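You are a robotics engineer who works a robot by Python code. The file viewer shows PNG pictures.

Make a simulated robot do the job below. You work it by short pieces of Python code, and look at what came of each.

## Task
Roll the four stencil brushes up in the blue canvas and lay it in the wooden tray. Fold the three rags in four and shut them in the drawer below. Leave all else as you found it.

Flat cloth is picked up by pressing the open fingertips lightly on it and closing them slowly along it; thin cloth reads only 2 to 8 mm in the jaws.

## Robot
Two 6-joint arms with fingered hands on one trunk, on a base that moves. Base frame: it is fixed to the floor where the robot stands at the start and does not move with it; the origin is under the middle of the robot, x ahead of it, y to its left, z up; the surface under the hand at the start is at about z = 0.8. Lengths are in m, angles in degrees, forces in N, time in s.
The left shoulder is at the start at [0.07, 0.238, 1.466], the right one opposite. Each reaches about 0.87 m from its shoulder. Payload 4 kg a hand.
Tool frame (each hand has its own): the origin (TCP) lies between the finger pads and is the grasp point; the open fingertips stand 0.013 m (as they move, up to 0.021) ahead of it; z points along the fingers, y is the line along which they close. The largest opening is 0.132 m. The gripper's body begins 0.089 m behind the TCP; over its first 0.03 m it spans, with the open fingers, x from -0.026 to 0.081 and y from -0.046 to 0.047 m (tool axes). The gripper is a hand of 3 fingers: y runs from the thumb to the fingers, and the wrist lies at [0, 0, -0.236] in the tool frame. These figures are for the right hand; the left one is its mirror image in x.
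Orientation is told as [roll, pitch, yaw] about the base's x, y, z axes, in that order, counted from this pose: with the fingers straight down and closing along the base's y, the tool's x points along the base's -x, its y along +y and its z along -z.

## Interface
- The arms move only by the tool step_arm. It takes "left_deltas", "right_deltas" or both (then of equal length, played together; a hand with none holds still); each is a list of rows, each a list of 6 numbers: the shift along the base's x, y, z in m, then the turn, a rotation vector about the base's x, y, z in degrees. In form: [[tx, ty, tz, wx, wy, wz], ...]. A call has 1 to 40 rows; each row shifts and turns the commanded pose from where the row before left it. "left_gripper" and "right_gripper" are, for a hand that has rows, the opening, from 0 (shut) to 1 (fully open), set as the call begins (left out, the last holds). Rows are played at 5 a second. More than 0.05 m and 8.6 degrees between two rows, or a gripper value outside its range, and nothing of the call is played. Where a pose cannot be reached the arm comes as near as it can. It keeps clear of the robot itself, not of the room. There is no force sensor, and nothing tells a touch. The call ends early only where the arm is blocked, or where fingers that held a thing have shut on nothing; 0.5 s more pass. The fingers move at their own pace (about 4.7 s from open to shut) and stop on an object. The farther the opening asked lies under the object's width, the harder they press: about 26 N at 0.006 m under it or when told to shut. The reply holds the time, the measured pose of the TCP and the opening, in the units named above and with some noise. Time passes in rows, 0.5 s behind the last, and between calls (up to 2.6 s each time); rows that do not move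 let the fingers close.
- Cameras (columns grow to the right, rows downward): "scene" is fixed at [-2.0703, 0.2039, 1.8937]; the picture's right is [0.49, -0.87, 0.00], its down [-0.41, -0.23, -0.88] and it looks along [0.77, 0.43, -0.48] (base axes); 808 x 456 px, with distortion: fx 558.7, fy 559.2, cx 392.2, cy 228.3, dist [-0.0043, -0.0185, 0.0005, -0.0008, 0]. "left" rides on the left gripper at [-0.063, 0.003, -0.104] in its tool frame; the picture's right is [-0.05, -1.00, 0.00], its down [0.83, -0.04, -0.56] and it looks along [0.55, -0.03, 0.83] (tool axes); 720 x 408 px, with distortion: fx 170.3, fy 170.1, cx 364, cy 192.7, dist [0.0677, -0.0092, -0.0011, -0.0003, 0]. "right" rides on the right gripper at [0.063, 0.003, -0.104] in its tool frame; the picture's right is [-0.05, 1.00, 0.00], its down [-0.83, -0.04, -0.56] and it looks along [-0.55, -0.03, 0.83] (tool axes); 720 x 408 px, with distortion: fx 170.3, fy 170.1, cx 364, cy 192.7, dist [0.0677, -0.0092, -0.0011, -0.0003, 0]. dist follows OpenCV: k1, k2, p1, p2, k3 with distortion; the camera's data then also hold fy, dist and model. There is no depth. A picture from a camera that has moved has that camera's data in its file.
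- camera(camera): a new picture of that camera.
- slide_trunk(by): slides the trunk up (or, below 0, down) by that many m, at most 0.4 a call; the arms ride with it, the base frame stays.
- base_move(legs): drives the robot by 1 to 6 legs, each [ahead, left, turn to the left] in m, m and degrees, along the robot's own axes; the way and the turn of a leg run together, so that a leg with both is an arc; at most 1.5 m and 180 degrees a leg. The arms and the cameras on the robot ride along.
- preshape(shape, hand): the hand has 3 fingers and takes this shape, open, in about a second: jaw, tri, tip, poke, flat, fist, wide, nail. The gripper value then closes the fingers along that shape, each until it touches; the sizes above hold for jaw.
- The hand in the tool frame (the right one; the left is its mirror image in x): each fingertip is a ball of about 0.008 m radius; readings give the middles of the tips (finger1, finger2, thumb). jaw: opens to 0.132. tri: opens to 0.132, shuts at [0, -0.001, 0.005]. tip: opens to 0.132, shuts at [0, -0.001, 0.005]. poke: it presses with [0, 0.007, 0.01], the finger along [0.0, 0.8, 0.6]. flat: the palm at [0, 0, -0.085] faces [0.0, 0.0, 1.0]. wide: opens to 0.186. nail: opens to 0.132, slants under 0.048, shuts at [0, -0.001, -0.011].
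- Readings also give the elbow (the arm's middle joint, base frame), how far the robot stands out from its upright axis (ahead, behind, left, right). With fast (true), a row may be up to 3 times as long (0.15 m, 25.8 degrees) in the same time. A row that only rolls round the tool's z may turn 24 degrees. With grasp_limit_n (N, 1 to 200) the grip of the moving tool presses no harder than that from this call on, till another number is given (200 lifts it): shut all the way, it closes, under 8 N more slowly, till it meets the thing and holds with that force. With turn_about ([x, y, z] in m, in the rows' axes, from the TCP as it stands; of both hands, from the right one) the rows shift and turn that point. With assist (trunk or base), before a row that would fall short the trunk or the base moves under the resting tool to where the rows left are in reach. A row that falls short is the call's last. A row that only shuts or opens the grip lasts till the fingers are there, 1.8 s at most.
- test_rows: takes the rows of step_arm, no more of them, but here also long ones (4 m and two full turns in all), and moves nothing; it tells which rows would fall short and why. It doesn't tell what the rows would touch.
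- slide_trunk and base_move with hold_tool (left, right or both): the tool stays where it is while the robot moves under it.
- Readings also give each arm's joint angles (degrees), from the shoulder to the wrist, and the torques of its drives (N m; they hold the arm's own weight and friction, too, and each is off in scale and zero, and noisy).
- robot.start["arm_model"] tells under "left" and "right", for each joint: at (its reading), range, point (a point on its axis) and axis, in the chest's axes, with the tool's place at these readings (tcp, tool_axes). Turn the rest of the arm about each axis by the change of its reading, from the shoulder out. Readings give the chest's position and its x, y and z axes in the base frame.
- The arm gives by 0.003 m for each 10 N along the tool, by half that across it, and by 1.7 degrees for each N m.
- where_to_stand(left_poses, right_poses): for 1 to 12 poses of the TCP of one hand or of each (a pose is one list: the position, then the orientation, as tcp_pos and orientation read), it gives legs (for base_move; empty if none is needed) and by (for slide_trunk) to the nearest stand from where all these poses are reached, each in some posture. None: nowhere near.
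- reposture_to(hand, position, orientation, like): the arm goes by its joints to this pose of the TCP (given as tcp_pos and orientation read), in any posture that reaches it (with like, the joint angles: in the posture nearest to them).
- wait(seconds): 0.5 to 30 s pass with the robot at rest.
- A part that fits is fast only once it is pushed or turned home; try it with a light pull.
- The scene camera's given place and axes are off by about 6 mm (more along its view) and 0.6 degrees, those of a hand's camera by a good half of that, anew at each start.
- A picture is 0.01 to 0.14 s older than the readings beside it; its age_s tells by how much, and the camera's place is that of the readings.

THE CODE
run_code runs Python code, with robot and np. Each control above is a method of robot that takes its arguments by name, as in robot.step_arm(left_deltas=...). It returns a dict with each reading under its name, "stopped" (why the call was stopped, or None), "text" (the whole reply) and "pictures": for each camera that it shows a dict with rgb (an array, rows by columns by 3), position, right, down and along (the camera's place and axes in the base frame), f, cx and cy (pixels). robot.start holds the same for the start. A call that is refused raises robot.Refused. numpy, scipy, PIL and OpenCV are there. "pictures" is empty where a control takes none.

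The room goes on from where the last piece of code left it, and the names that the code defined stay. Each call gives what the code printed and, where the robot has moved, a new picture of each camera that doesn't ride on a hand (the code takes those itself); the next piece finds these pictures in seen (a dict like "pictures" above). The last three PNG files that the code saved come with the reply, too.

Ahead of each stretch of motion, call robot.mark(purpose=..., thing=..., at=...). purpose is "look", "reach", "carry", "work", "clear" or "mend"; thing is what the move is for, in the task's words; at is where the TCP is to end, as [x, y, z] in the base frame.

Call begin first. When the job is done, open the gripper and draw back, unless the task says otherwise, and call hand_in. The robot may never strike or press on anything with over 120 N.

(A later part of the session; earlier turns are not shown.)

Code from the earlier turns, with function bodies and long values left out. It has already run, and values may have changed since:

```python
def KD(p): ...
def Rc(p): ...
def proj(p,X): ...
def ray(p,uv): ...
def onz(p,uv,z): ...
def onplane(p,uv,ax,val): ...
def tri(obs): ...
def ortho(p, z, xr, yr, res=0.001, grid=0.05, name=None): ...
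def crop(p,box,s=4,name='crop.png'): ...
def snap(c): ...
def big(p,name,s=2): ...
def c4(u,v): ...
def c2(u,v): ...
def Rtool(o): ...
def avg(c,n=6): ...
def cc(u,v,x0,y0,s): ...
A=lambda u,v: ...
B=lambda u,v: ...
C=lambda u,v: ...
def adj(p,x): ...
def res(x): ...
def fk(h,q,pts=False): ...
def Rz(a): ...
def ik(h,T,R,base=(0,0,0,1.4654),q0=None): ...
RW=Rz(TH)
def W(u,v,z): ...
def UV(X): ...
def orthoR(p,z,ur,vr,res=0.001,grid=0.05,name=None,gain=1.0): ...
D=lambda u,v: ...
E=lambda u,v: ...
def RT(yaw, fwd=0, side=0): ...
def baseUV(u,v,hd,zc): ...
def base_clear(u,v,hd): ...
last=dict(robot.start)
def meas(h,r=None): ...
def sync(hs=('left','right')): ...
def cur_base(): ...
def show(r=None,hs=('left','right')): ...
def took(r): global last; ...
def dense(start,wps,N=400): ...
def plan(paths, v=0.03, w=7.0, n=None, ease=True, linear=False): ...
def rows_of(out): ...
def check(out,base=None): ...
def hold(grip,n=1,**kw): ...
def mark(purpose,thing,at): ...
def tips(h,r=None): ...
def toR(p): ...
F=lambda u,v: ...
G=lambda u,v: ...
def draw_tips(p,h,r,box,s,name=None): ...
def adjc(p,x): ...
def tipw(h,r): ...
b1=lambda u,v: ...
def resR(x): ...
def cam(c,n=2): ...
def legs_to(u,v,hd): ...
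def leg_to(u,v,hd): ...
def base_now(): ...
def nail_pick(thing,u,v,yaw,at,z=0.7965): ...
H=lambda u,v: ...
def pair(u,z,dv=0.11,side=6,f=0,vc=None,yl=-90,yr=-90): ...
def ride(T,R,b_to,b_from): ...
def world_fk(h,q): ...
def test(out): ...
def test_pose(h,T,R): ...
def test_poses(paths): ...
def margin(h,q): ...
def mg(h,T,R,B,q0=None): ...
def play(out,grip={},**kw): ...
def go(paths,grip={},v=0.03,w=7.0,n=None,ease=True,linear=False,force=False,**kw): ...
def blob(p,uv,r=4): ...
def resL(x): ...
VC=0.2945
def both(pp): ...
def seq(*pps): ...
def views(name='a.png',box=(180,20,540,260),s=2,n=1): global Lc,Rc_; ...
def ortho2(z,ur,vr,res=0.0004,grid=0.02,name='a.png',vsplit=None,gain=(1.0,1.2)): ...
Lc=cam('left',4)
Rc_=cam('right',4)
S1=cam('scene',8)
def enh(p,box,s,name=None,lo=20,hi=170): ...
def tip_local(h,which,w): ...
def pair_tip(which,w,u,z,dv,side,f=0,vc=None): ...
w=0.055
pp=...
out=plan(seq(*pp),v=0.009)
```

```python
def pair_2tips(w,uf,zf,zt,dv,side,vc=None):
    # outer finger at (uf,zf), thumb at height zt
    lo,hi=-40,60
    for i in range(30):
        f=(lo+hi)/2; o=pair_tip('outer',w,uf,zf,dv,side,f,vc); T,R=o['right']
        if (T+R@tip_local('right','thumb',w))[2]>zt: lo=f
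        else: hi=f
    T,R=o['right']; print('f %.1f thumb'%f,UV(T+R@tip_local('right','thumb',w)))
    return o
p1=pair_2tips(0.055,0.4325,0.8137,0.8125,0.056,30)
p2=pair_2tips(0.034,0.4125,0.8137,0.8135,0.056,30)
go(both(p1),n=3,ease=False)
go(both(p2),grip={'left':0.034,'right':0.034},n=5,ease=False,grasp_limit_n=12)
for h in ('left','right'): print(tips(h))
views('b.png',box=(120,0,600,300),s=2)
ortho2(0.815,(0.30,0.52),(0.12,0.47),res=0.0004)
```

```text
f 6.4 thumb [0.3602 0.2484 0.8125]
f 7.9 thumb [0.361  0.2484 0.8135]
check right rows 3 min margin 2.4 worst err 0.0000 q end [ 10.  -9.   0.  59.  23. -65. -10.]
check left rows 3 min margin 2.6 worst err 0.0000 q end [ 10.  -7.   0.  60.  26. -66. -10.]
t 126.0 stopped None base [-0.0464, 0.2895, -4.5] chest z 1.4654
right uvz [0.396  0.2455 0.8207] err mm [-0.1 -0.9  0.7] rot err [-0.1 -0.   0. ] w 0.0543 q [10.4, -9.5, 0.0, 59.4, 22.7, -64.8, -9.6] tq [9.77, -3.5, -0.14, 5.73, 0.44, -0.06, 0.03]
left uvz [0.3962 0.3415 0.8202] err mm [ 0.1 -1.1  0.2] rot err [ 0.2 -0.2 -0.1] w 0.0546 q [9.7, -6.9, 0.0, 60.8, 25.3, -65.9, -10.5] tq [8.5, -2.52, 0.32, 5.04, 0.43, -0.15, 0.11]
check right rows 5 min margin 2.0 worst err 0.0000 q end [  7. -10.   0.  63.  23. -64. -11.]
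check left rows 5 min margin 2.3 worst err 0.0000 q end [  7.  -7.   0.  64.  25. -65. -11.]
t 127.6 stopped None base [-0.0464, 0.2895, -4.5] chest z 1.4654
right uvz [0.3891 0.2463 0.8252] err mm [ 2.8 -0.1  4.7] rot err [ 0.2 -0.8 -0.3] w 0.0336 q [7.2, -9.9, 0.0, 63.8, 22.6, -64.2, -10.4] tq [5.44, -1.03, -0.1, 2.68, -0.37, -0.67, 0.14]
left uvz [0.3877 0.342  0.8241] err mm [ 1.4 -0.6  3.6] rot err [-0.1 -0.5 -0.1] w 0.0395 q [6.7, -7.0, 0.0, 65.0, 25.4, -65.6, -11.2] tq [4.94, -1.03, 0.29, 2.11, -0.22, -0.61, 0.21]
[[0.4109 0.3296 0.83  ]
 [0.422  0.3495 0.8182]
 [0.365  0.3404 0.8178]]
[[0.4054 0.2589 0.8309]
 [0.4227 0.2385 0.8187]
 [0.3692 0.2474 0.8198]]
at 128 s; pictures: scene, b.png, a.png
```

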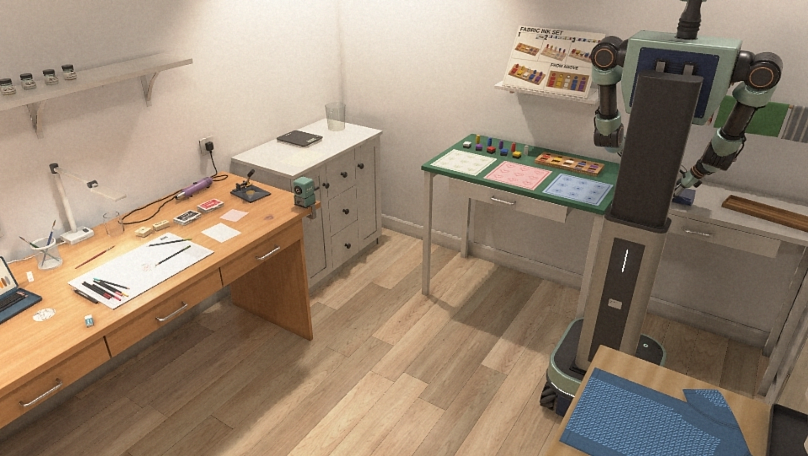

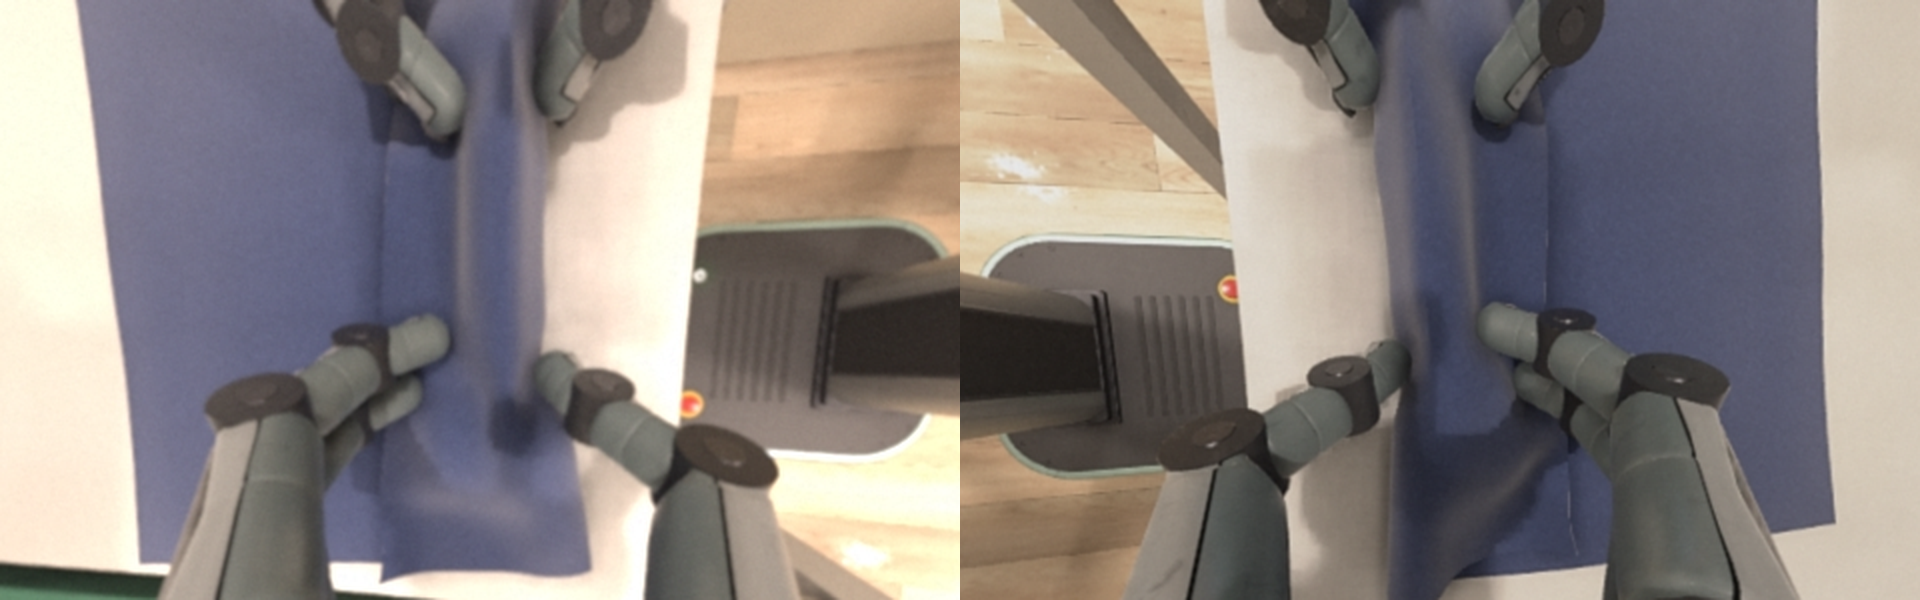

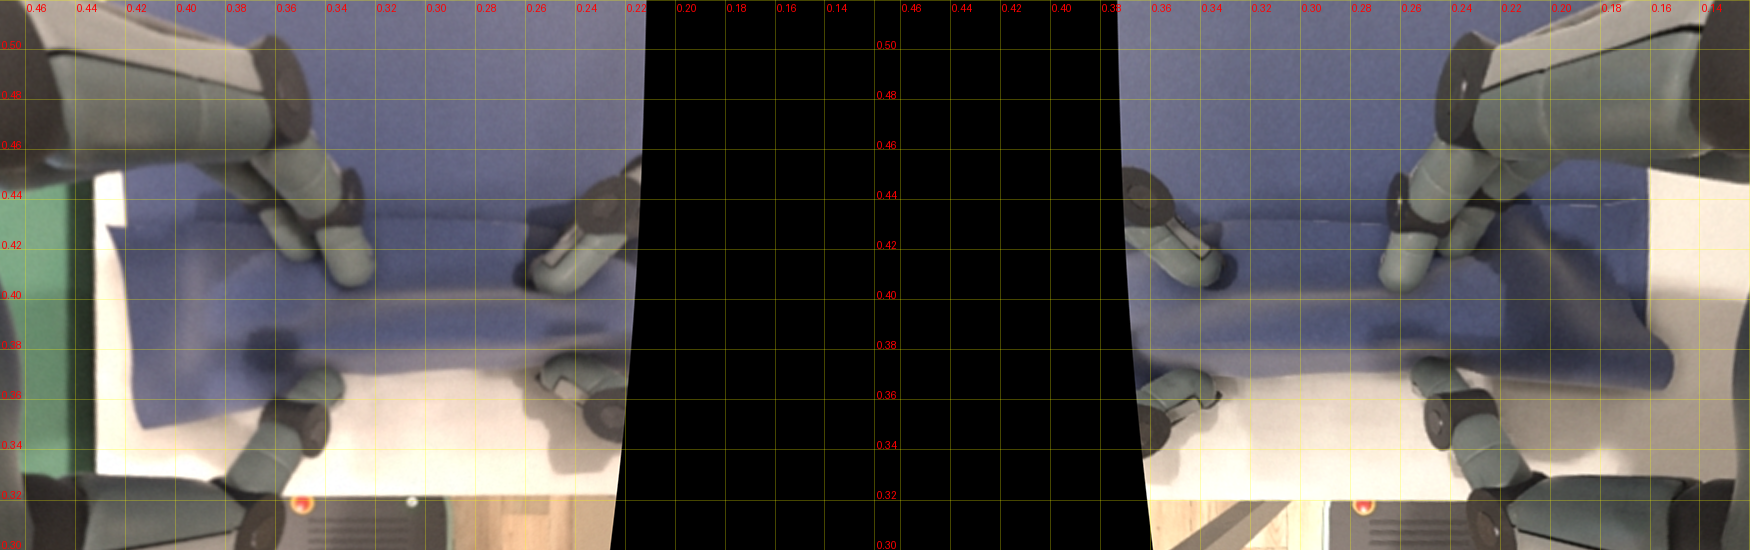

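```python
w=0.052
go(seq(pair_tip('outer',w,0.419,0.8185,0.056,30,4),pair_tip('outer',w,0.409,0.8208,0.056,30,2),pair_tip('outer',w,0.396,0.8205,0.056,30,0)),grip={'left':w,'right':w},v=0.005,ease=False)
for h in ('left','right'): print(tips(h))
views('b.png',box=(120,0,600,300),s=2)
ortho2(0.815,(0.30,0.52),(0.12,0.47),res=0.0004)
```

```text
check right rows 6 min margin 1.8 worst err 0.0001 q end [  7. -10.   0.  66.  21. -73.  -5.]
check left rows 6 min margin 2.1 worst err 0.0001 q end [  6.  -7.   0.  67.  24. -74.  -6.]
t 130.5 stopped None base [-0.0464, 0.2895, -4.5] chest z 1.4654
right uvz [0.3623 0.2456 0.8319] err mm [ 0.3 -0.8  1.1] rot err [-0.2 -0.   0.2] w 0.0518 q [7.2, -10.2, 0.0, 65.8, 20.6, -73.6, -5.1] tq [8.9, -3.41, -0.21, 5.98, 0.36, -0.17, 0.06]
left uvz [0.3623 0.3419 0.832 ] err mm [ 0.3 -0.7  1.2] rot err [-0.  -0.2  0. ] w 0.0521 q [6.4, -7.2, 0.0, 67.4, 23.8, -74.5, -5.7] tq [7.71, -2.45, 0.36, 3.97, 0.31, -0.21, 0.13]
[[0.3953 0.3294 0.8338]
 [0.3964 0.3499 0.8217]
 [0.3266 0.3402 0.8285]]
[[0.3957 0.2584 0.8325]
 [0.3964 0.2381 0.8212]
 [0.3277 0.2474 0.8283]]
at 131 s; pictures: scene, b.png, a.png
```

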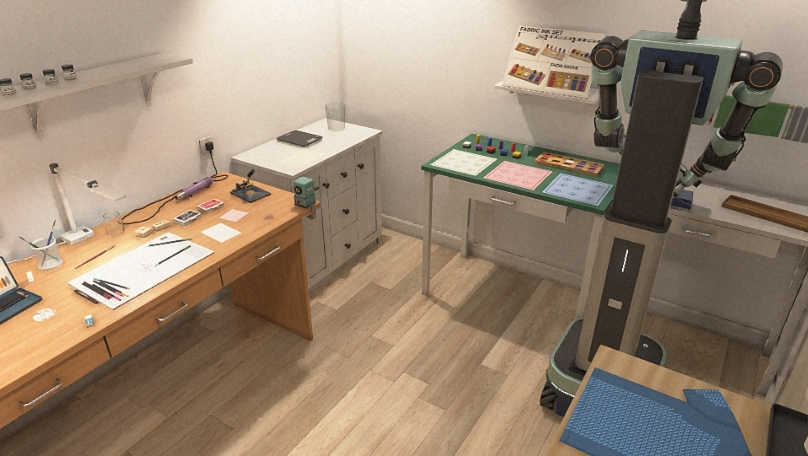

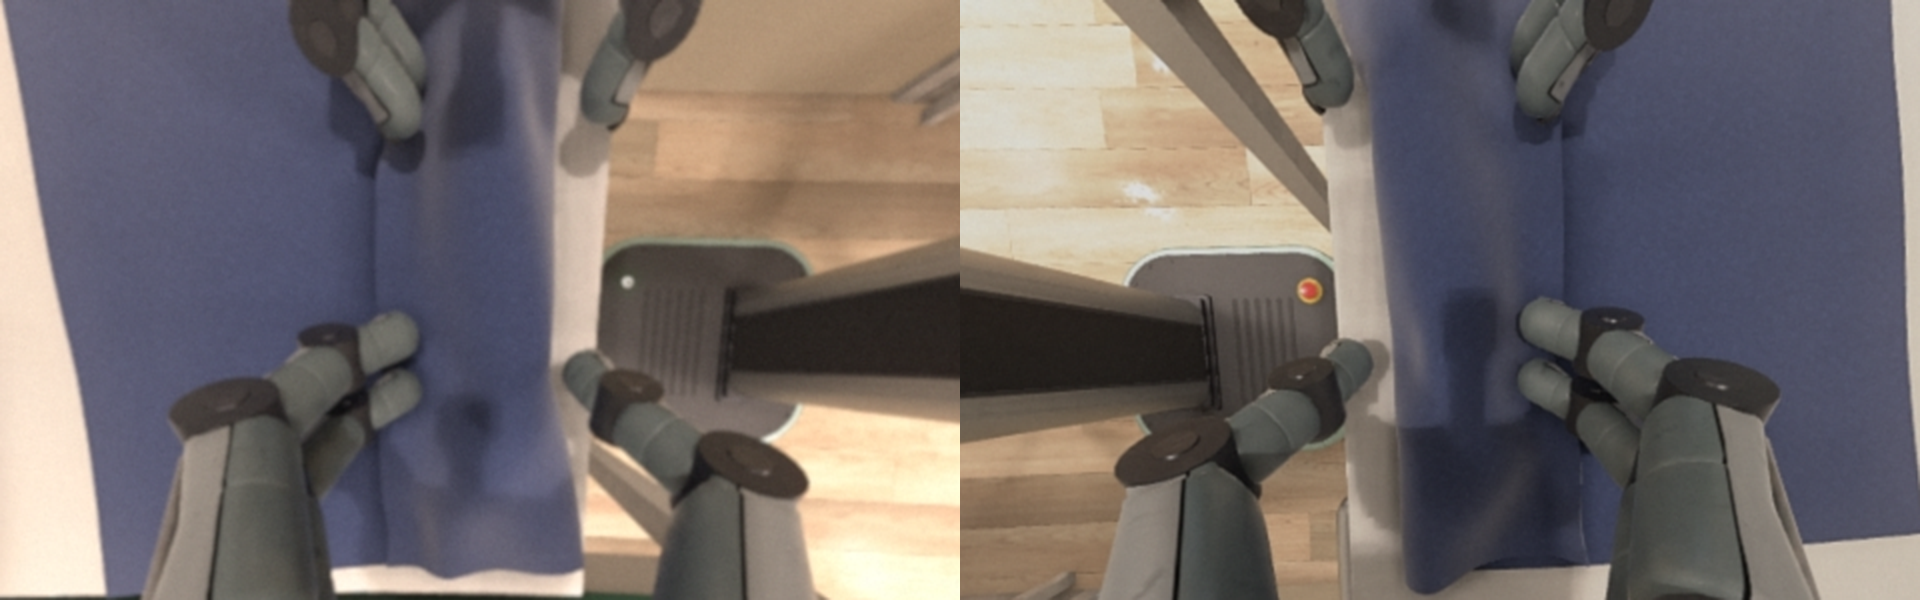

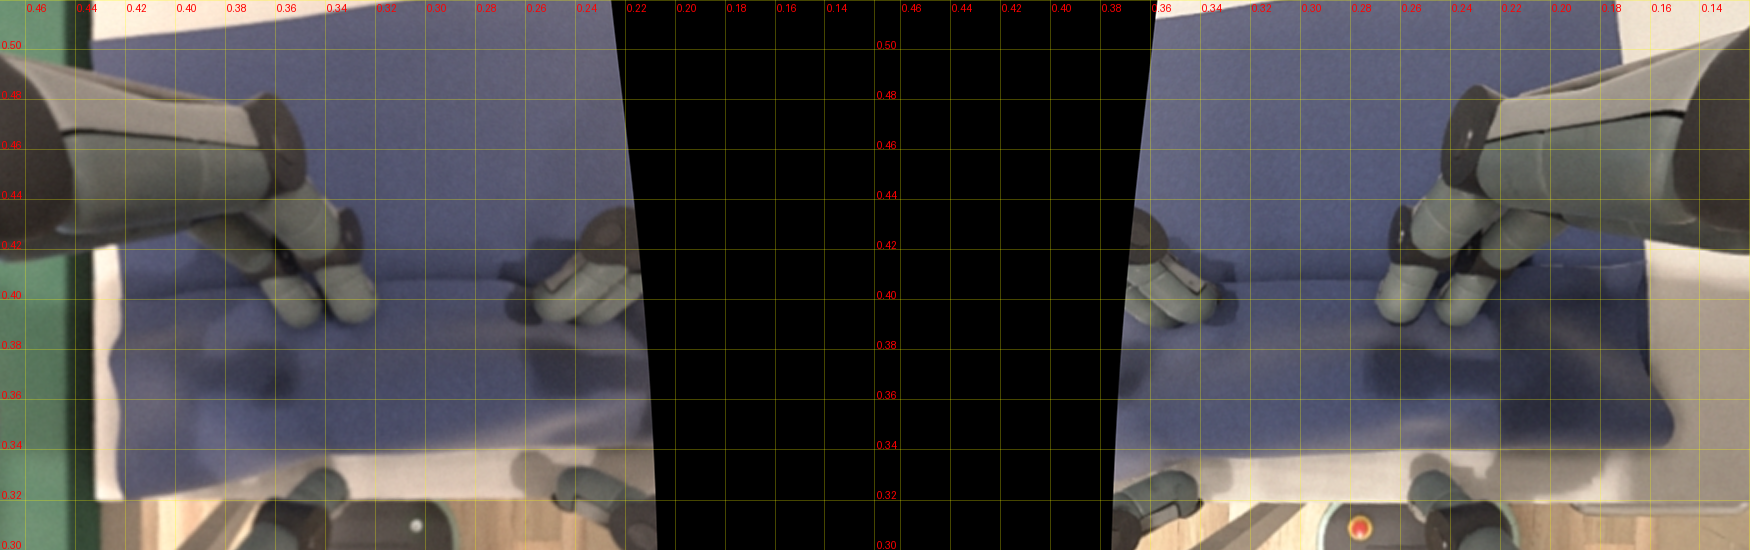

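```python
Lc=cam('left',3); Rc_=cam('right',3)
ortho2(0.801,(0.28,0.62),(0.10,0.48),res=0.0004)
enh(Lc,(60,0,560,330),3,'b.png',30,220); enh(Rc_,(200,0,700,330),3,'c.png',20,170)
```

```text
at 131 s; pictures: a.png, b.png, c.png
```

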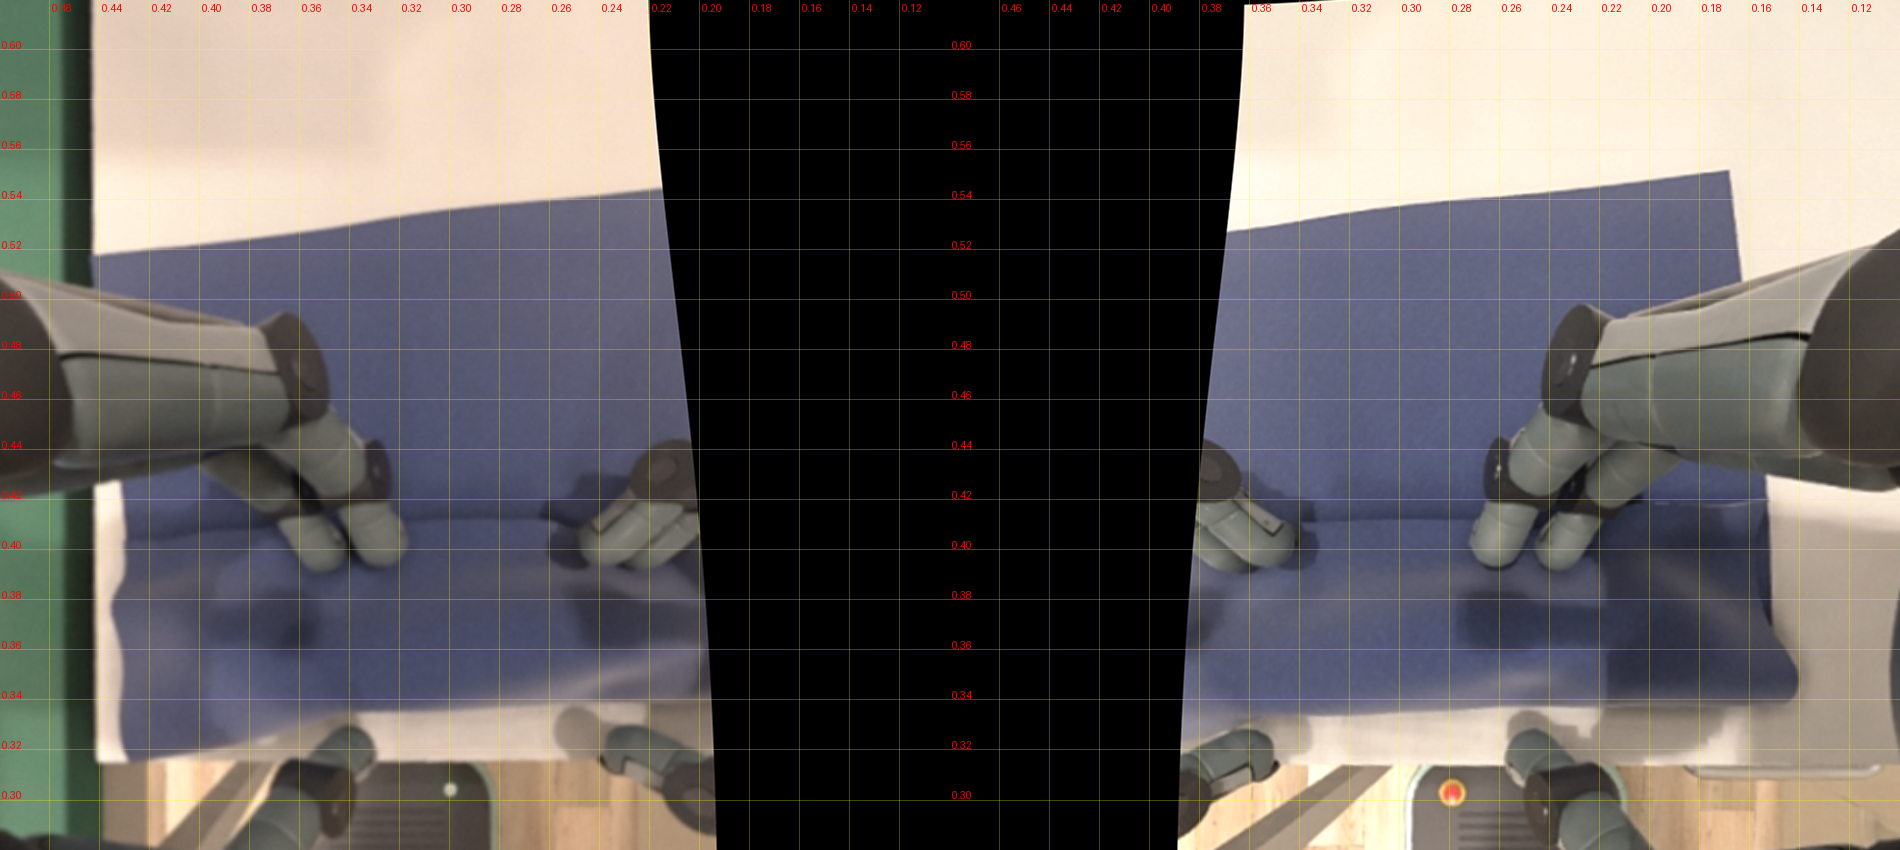

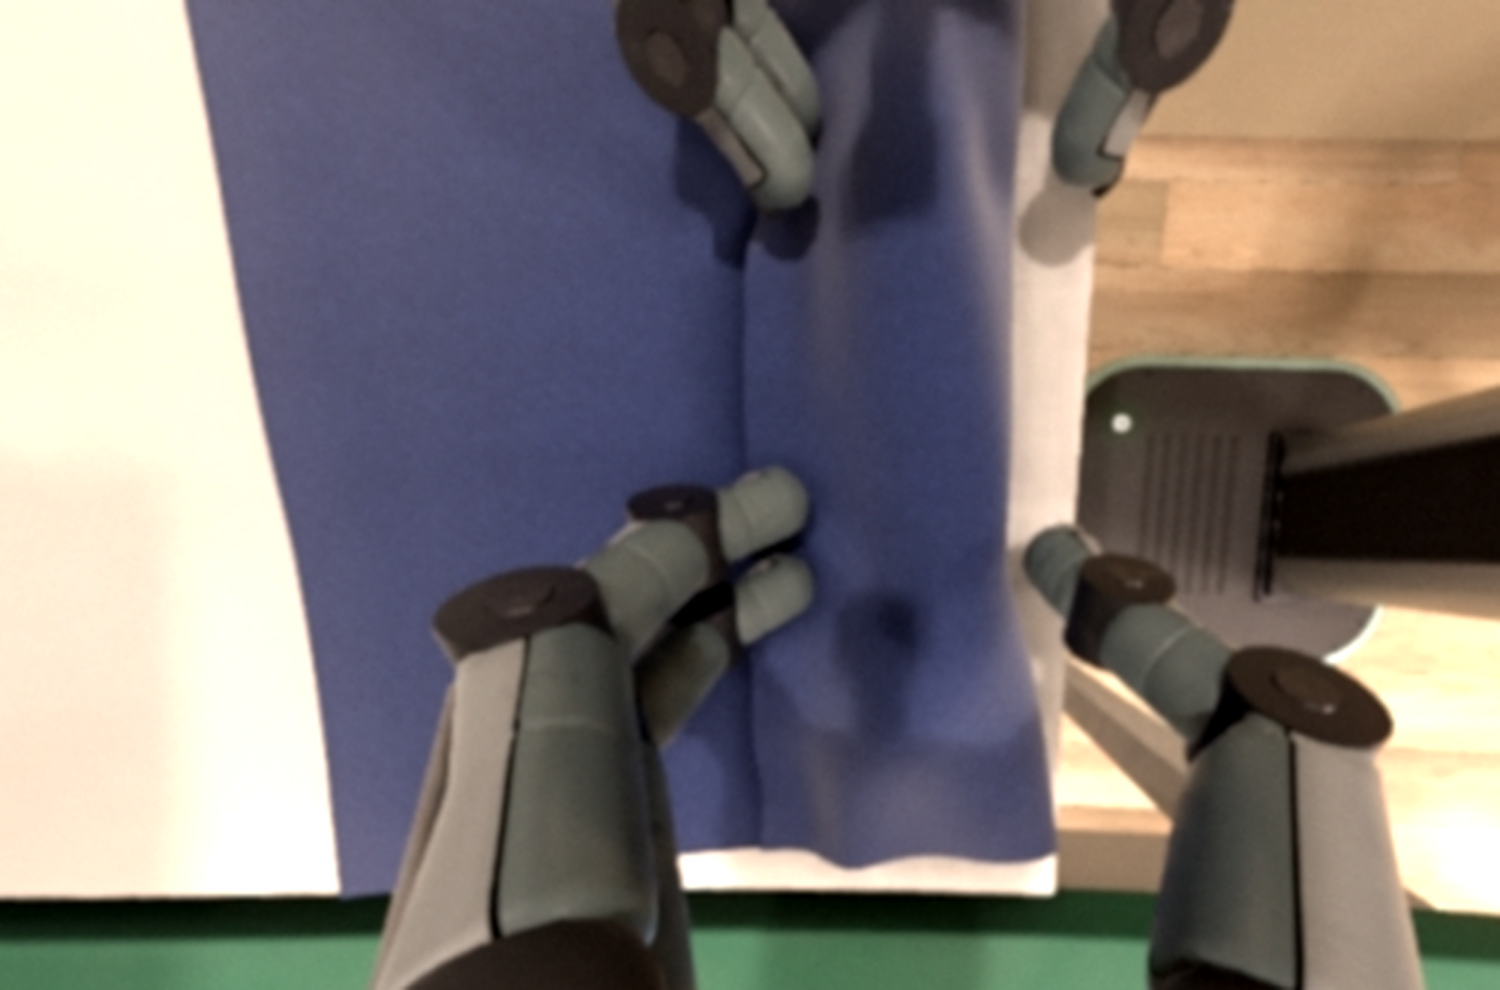

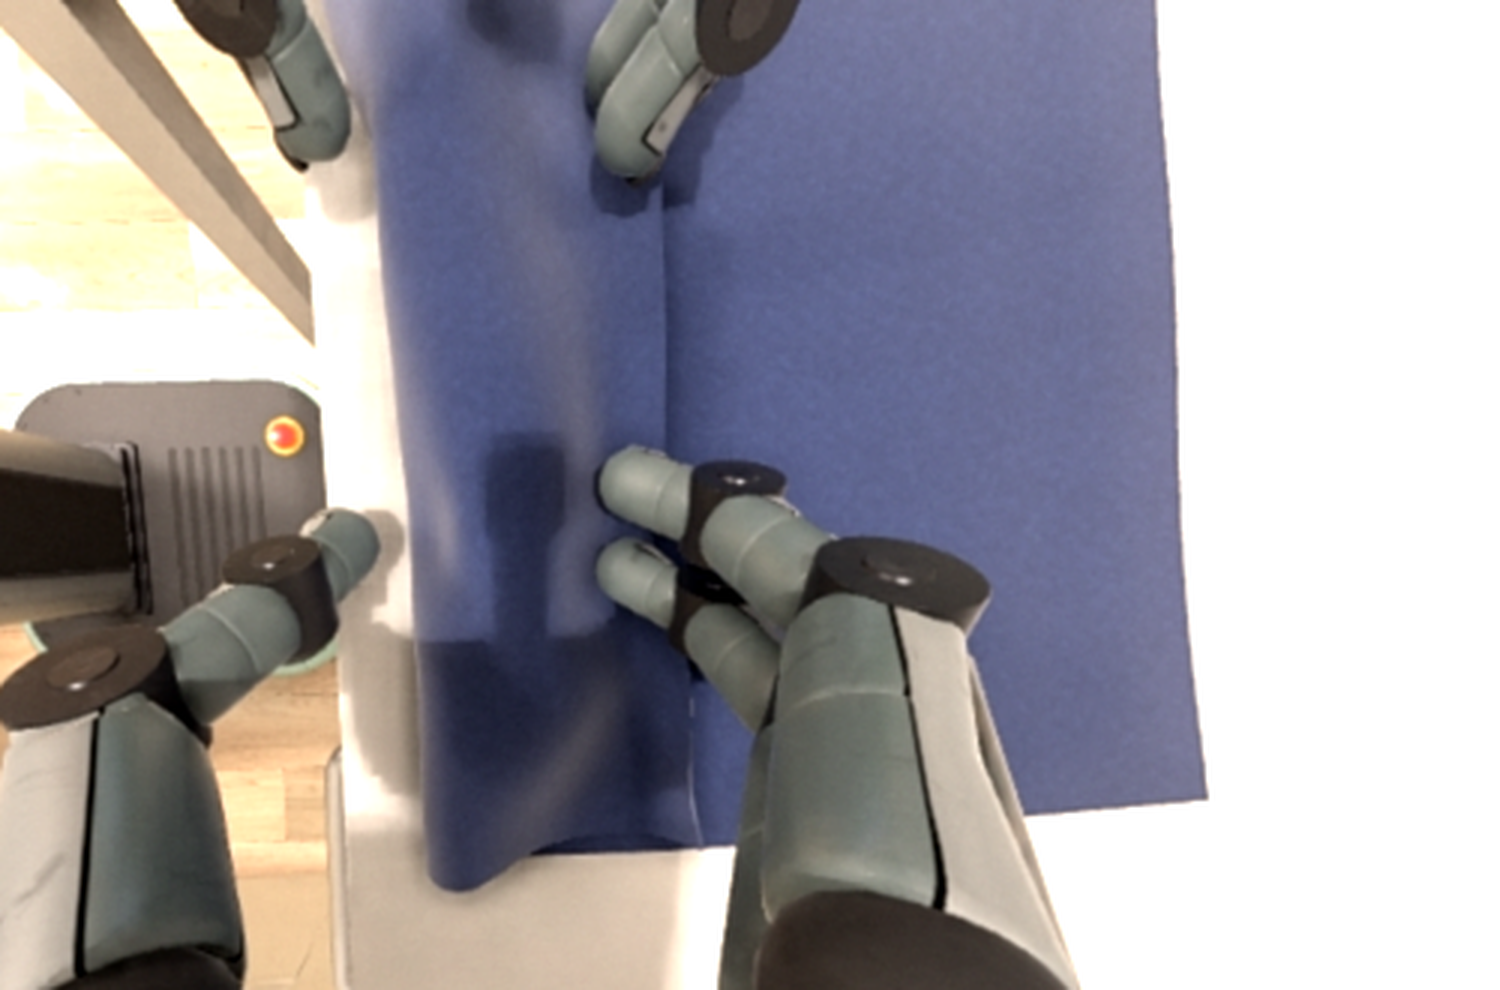

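```python
def gen_pose(h,u,v,z,yaw=-90,side=0,f=0,rot=0):
    sg=1 if h=='right' else -1
    return (W(u,v,z),RW@Rz(rot)@RW.T@RT(yaw,f,sg*side))
w=0.04
far={'left':(0.4965,0.413),'right':(0.5255,0.191)}
hv={h:gen_pose(h,far[h][0]-0.003,far[h][1],0.935,side=9,f=6,rot=7) for h in far}
mark('reach','far edge of the blue canvas',W(*far['right'],0.815))
go(seq(pair_tip('outer',0.052,0.40,0.85,0.062,28,0),pair(0.43,0.91,0.095,18,3),hv),grip={'left':w,'right':w},v=0.025,grasp_limit_n=15)
for h in far:
    for sd in (3,5,7): print(h,sd,mg(h,*gen_pose(h,*far[h],0.815,side=sd,f=0,rot=7),(*cur_base()[:3],1.38)))
r=took(robot.slide_trunk(by=-0.085)); sync(); show()
views('b.png',box=(0,0,720,330),s=1,n=2)
ortho2(0.801,(0.28,0.62),(0.10,0.48),res=0.0004)
```

```text
check right rows 11 min margin 0.2 worst err 0.0000 q end [ 31. -12.   0.  55.  -1. -81.  -2.]
check left rows 11 min margin 0.6 worst err 0.0001 q end [ 22.  -9.   0.  70.  -1. -85.  10.]
Traceback (most recent call last):
  File "code58", line 9, in <module>
    go(seq(pair_tip('outer',0.052,0.40,0.85,0.062,28,0),pair(0.43,0.91,0.095,18,3),hv),grip={'left':w,'right':w},v=0.025,grasp_limit_n=15)
    ~~^^^^^^^^^^^^^^^^^^^^^^^^^^^^^^^^^^^^^^^^^^^^^^^^^^^^^^^^^^^^^^^^^^^^^^^^^^^^^^^^^^^^^^^^^^^^^^^^^^^^^^^^^^^^^^^^^^^^^^^^^^^^^^^^^^^^
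  File "code41", line 24, in go
    if not t.startswith('every row') and not force: raise RuntimeError(t)
                                                    ^^^^^^^^^^^^^^^^^^^^^
RuntimeError: right hand would fall short: row 3, 7, 8, 9, 10, 11 (row 3: the arm would meet the robot's body; short by 0.004 m and 0.0 degrees; another posture of the arm reaches the last pose; with assist the robot looks for a place from which the rows are in reach)
left fingertips at the last pose, as now bent (base frame): [[0.557, 0.363, 0.936], [0.557, 0.387, 0.932], [0.489, 0.372, 0.928]]
right fingertips at the last pose, as now bent (base frame): [[0.569, 0.165, 0.935], [0.571, 0.141, 0.932], [0.501, 0.149, 0.928]]
at 131 s; pictures: scene
```

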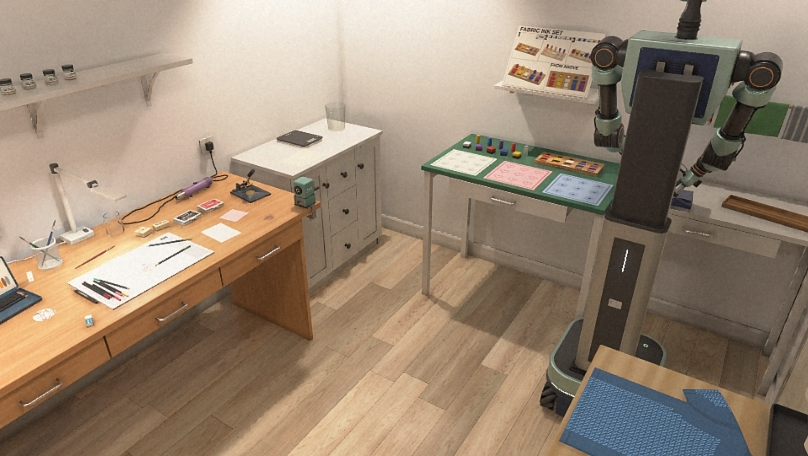

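```python
hv={h:gen_pose(h,far[h][0]-0.003,far[h][1],0.935,side=13,f=4,rot=7) for h in far}
go(seq(pair_tip('outer',0.052,0.40,0.85,0.068,29,0),pair(0.43,0.91,0.10,21,2),hv),grip={'left':w,'right':w},v=0.025,grasp_limit_n=15)
for h in far:
    for sd in (3,5,7,9): print(h,sd,mg(h,*gen_pose(h,*far[h],0.815,side=sd,f=0,rot=7),(*cur_base()[:3],1.38)))
r=took(robot.slide_trunk(by=-0.085)); sync(); show()
views('b.png',box=(0,0,720,330),s=1,n=2)
ortho2(0.801,(0.28,0.62),(0.10,0.48),res=0.0004)
```

```text
check right rows 11 min margin 1.7 worst err 0.0001 q end [ 34. -10.   0.  51.   5. -82.  -3.]
check left rows 11 min margin 2.2 worst err 0.0001 q end [ 23.  -7.   0.  69.   6. -86.   9.]
t 133.3 stopped None base [-0.0464, 0.2895, -4.5] chest z 1.4653
right uvz [0.5233 0.1901 0.9348] err mm [ 0.8 -0.9 -0.2] rot err [-0.1 -0.1 -0.1] w 0.0392 q [33.8, -9.8, 0.0, 51.5, 5.0, -81.9, -2.8] tq [15.33, -2.77, -0.24, 6.7, 0.18, 0.08, 0.05]
left uvz [0.4942 0.4122 0.9352] err mm [ 0.7 -0.8  0.2] rot err [0.1 0.  0.2] w 0.0381 q [23.0, -7.0, 0.0, 69.1, 5.7, -86.0, 9.2] tq [13.09, -2.24, 0.3, 5.74, 0.21, 0.11, 0.09]
left 3 2.9
left 5 3.6
left 7 4.2
left 9 4.9
right 3 7.3
right 5 8.0
right 7 8.7
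right 9 9.5
t 134.9 stopped None base [-0.0464, 0.2895, -4.5] chest z 1.3808
left uvz [0.4933 0.412  0.8506] err mm [0. 0. 0.] rot err [0. 0. 0.] w 0.0381 q [22.9, -7.0, 0.0, 69.2, 5.7, -85.9, 9.1] tq [13.53, -1.82, 0.37, 5.42, 0.32, 0.1, 0.05]
right uvz [0.5228 0.1906 0.8507] err mm [0. 0. 0.] rot err [0. 0. 0.] w 0.0392 q [33.7, -9.9, 0.0, 51.6, 5.0, -81.9, -2.8] tq [16.44, -2.25, -0.22, 6.15, 0.26, 0.15, -0.01]
at 135 s; pictures: scene, b.png, a.png
```

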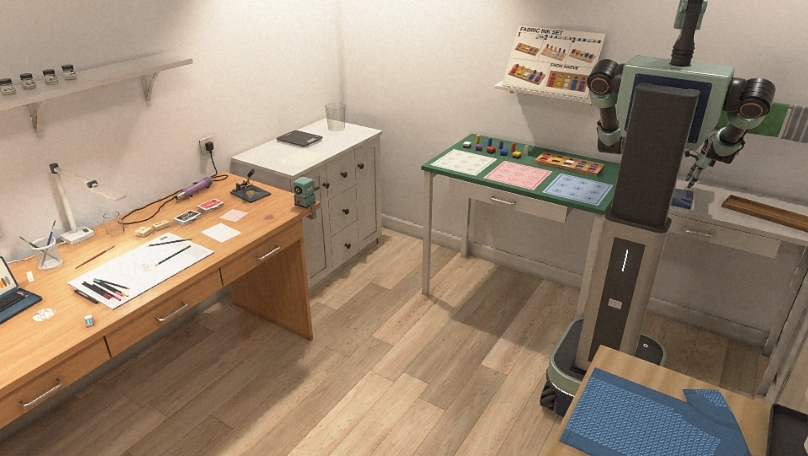

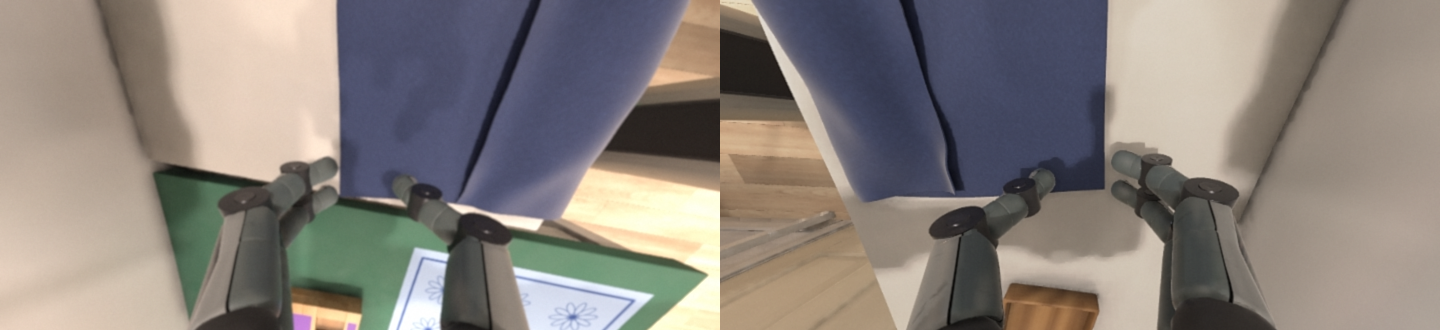

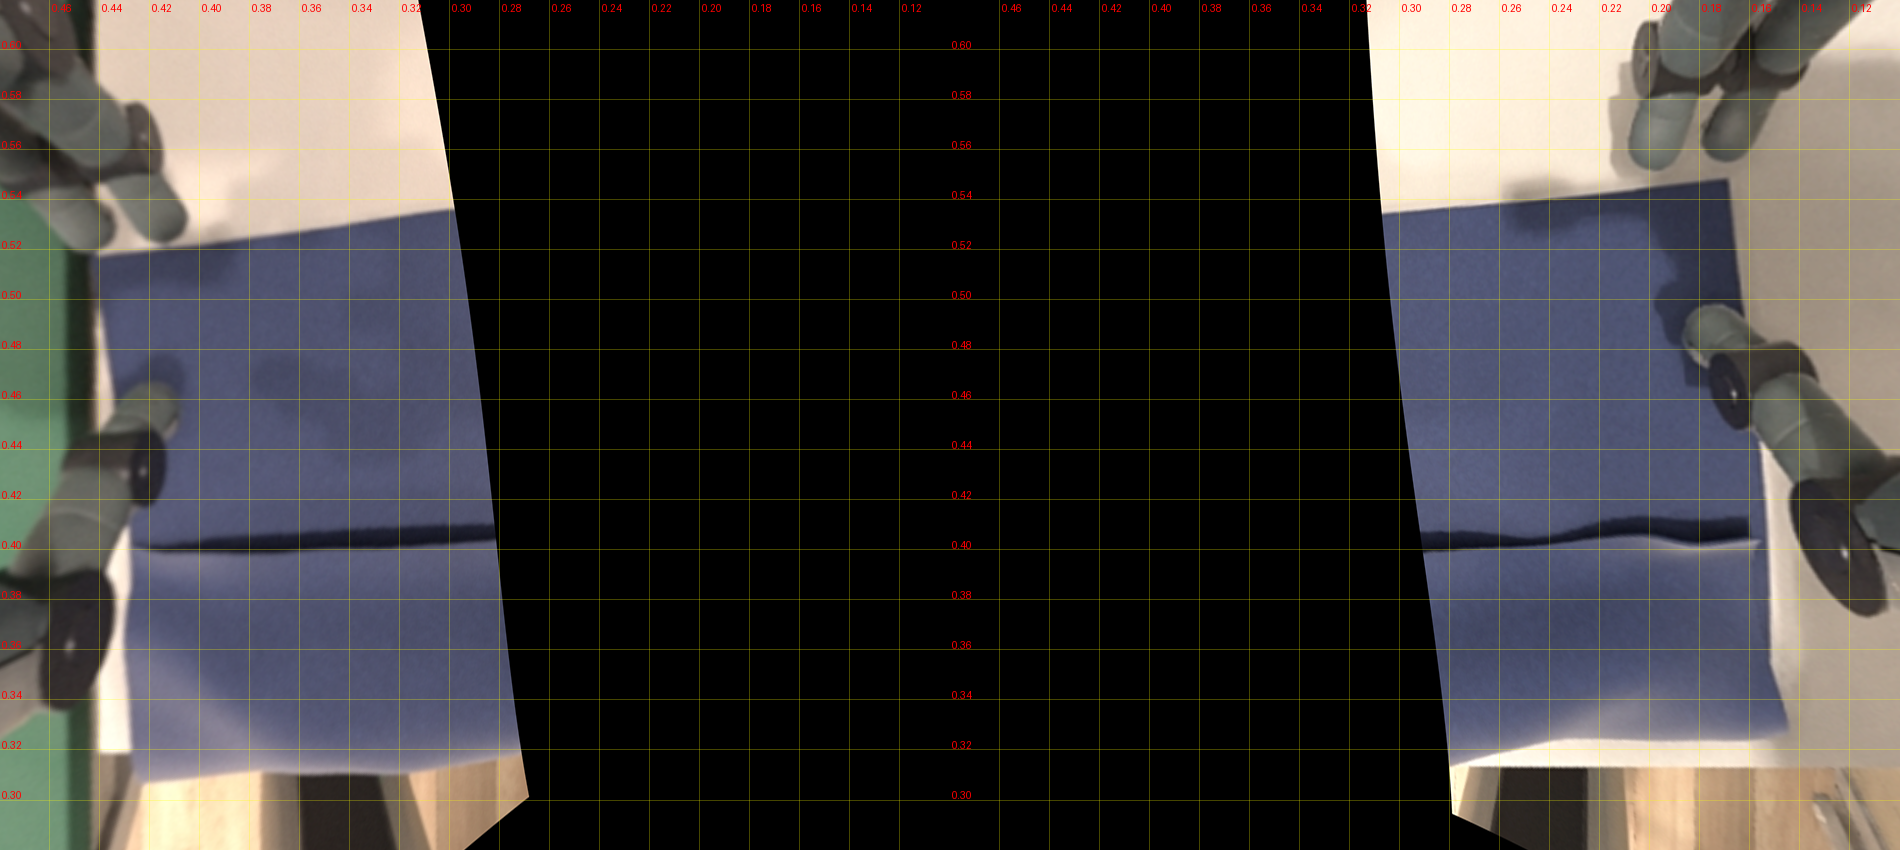

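```python
far={'left':(0.4962,0.4125),'right':(0.5222,0.1915)}
def at_z(z,side=3,f=0): return {h:gen_pose(h,*far[h],z,side=side,f=f,rot=7) for h in far}
go(seq(at_z(0.828,6,1),at_z(0.8145,3,0)),v=0.012,w=3)
for h in ('left','right'): print(tips(h))
views('c.png',box=(240,60,480,260),s=3)
mark('work','far edge of the blue canvas',W(*far['right'],0.814))
go(both(at_z(0.8142,3,0)),grip={'left':0.0,'right':0.0},n=9,ease=False,grasp_limit_n=15)
for h in ('left','right'): print(last[h+'_fingertips'])
views('b.png',box=(240,60,480,260),s=3)
```

```text
check left rows 6 min margin 2.8 worst err 0.0000 q end [ 30. -10.   0.  51.  -6. -81.  13.]
check right rows 6 min margin 6.4 worst err 0.0001 q end [ 43. -13.   0.  28.  -6. -72.   3.]
t 136.5 stopped None base [-0.0464, 0.2895, -4.5] chest z 1.381
left uvz [0.4969 0.4126 0.8148] err mm [0.7 0.1 0.3] rot err [ 0.1  0.2 -0.2] w 0.0381 q [30.7, -10.0, 0.0, 50.9, -5.8, -81.5, 12.9] tq [13.08, -2.62, 0.38, 5.04, 0.04, -0.05, 0.1]
right uvz [0.5239 0.1912 0.8153] err mm [ 1.7 -0.3  0.8] rot err [-0.2  0.1  0.2] w 0.0392 q [44.4, -12.8, 0.0, 26.5, -6.7, -71.7, 3.8] tq [15.36, -2.33, -0.17, 5.24, -0.03, -0.12, 0.07]
[[0.5258 0.4033 0.8091]
 [0.5228 0.4269 0.8086]
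 [0.4678 0.4101 0.811 ]]
[[0.5502 0.2064 0.8111]
 [0.5526 0.1827 0.8088]
 [0.4948 0.1876 0.8115]]
check left rows 9 min margin 2.9 worst err 0.0001 q end [ 30. -10.   0.  51.  -6. -81.  13.]
check right rows 9 min margin 6.8 worst err 0.0001 q end [ 43. -13.   0.  28.  -6. -72.   4.]
t 140.4 stopped None base [-0.0464, 0.2895, -4.5] chest z 1.3809
left uvz [0.4968 0.4121 0.8154] err mm [ 0.6 -0.4  1.2] rot err [-0.   0.2 -0.2] w 0.0 q [30.8, -10.0, 0.0, 50.9, -5.6, -81.5, 12.9] tq [12.61, -0.89, 0.33, 4.32, -0.27, -0.21, 0.07]
right uvz [0.5245 0.1923 0.8159] err mm [2.3 0.8 1.7] rot err [-0.2 -0.   0.1] w 0.0 q [44.8, -12.9, 0.0, 25.9, -6.7, -71.4, 4.0] tq [14.1, -1.21, -0.2, 4.17, -0.24, -0.18, -0.02]
[[-0.0126, 0.0058, 0.0061], [0.0119, 0.0046, 0.0047], [0.0002, -0.007, 0.0048]]
[[0.0126, 0.0043, 0.0057], [-0.0124, 0.0075, 0.0056], [0.0001, -0.0082, 0.0046]]
at 140 s; pictures: scene, c.png, b.png
```

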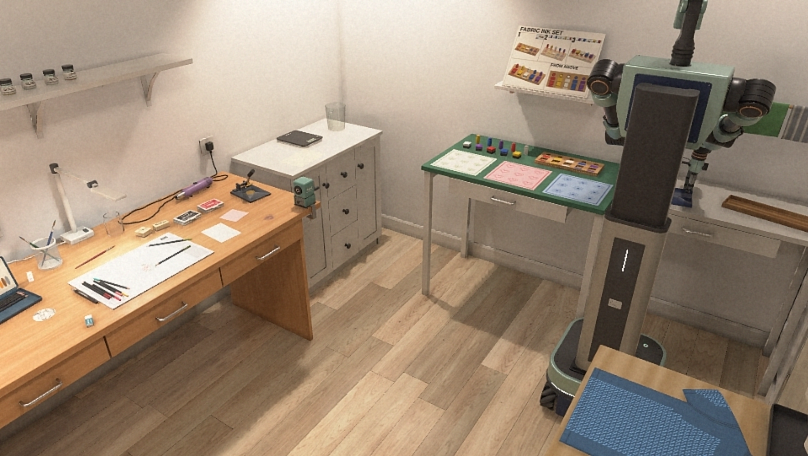

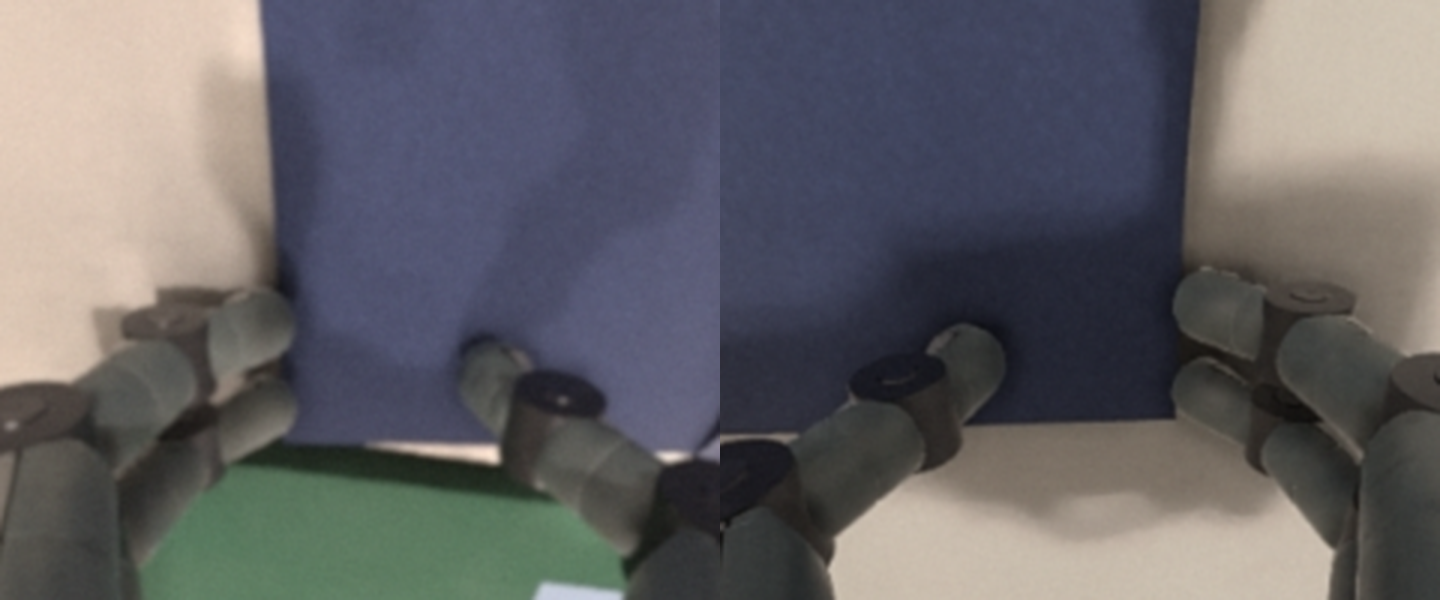

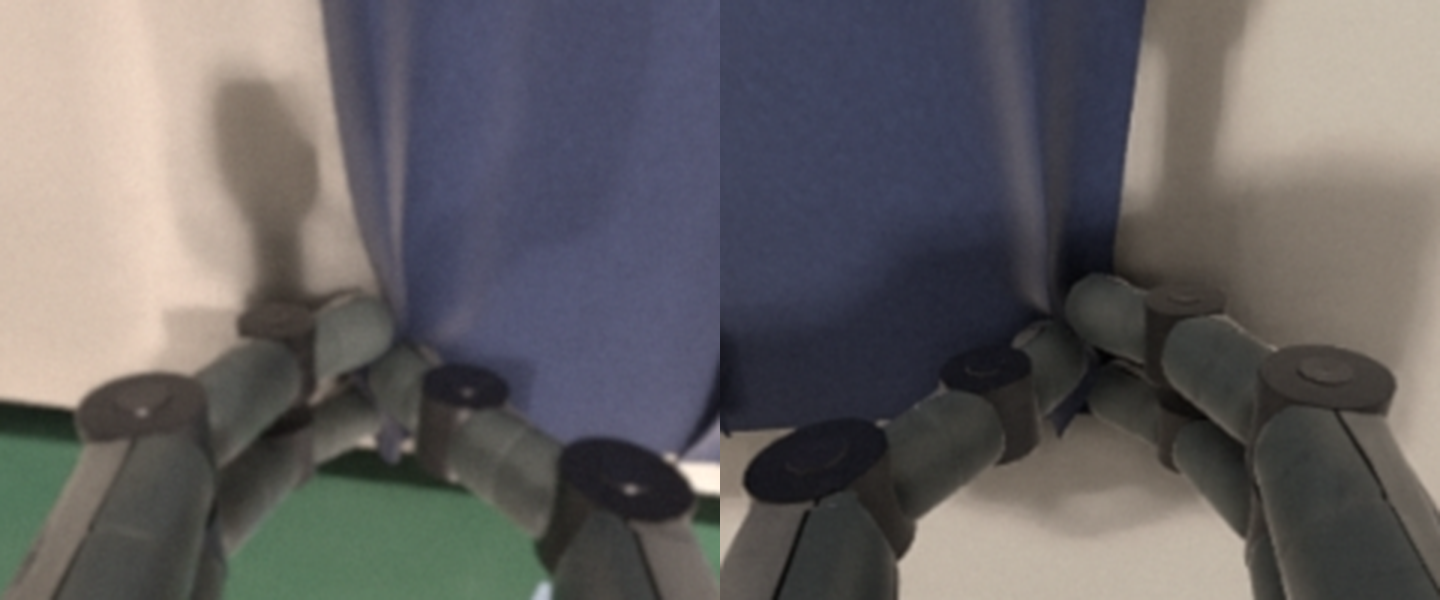

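```python
mark('work','blue canvas',W(0.57,0.183,0.83))
p1={'left':gen_pose('left',0.503,0.412,0.828,side=5,f=2,rot=6),'right':gen_pose('right',0.526,0.191,0.828,side=5,f=2,rot=6)}
go(both(p1),v=0.007,ease=False)
views('c.png',box=(240,60,480,260),s=3)
if not last['stopped']:
    p2={'left':gen_pose('left',0.562,0.406,0.83,side=6,f=9,rot=1),'right':gen_pose('right',0.565,0.183,0.83,side=6,f=9,rot=1)}
    go(both(p2),v=0.008)
views('b.png',box=(0,0,720,330),s=1,n=2)
ortho2(0.801,(0.28,0.62),(0.10,0.48),res=0.0004)
```

```text
check left rows 3 min margin 2.8 worst err 0.0001 q end [ 29. -10.   0.  56.  -4. -82.  11.]
check right rows 3 min margin 6.0 worst err 0.0000 q end [ 39. -12.   0.  39.  -5. -76.   2.]
t 141.5 stopped None base [-0.0464, 0.2895, -4.5] chest z 1.3808
left uvz [0.5032 0.4119 0.8272] err mm [ 0.2 -0.1 -0.8] rot err [ 0.1  0.  -0.3] w 0.0 q [29.1, -9.6, 0.0, 55.9, -4.0, -82.3, 10.7] tq [13.82, -0.59, 0.37, 5.85, -0.46, -0.19, 0.1]
right uvz [0.5266 0.1909 0.8276] err mm [ 0.6 -0.1 -0.4] rot err [-0.4  0.2  0.3] w 0.0 q [39.4, -12.6, 0.0, 37.9, -5.2, -76.0, 2.5] tq [17.61, -0.53, -0.24, 6.2, -0.43, 0.11, 0.03]
check left rows 10 min margin 2.9 worst err 0.0001 q end [ 38.  -9.   0.  40.  -2. -69.   6.]
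check right rows 10 min margin 6.1 worst err 0.0001 q end [ 41. -11.   0.  34.  -3. -67.   6.]
t 143.8 stopped None base [-0.0464, 0.2895, -4.5] chest z 1.3808
left uvz [0.5629 0.4055 0.8289] err mm [ 0.9 -0.5 -1.1] rot err [-0.1  0.2  0.1] w 0.0 q [38.6, -8.8, 0.0, 40.1, -1.8, -69.5, 6.2] tq [15.89, -0.13, 0.33, 5.77, -0.43, 0.03, 0.08]
right uvz [0.5662 0.1827 0.8292] err mm [ 1.2 -0.3 -0.8] rot err [-0.1  0.1  0.5] w 0.0 q [42.1, -11.0, 0.0, 33.4, -3.3, -66.6, 5.6] tq [16.93, 0.25, -0.12, 6.67, -0.43, 0.1, 0.03]
at 144 s; pictures: scene, c.png, b.png, a.png
```

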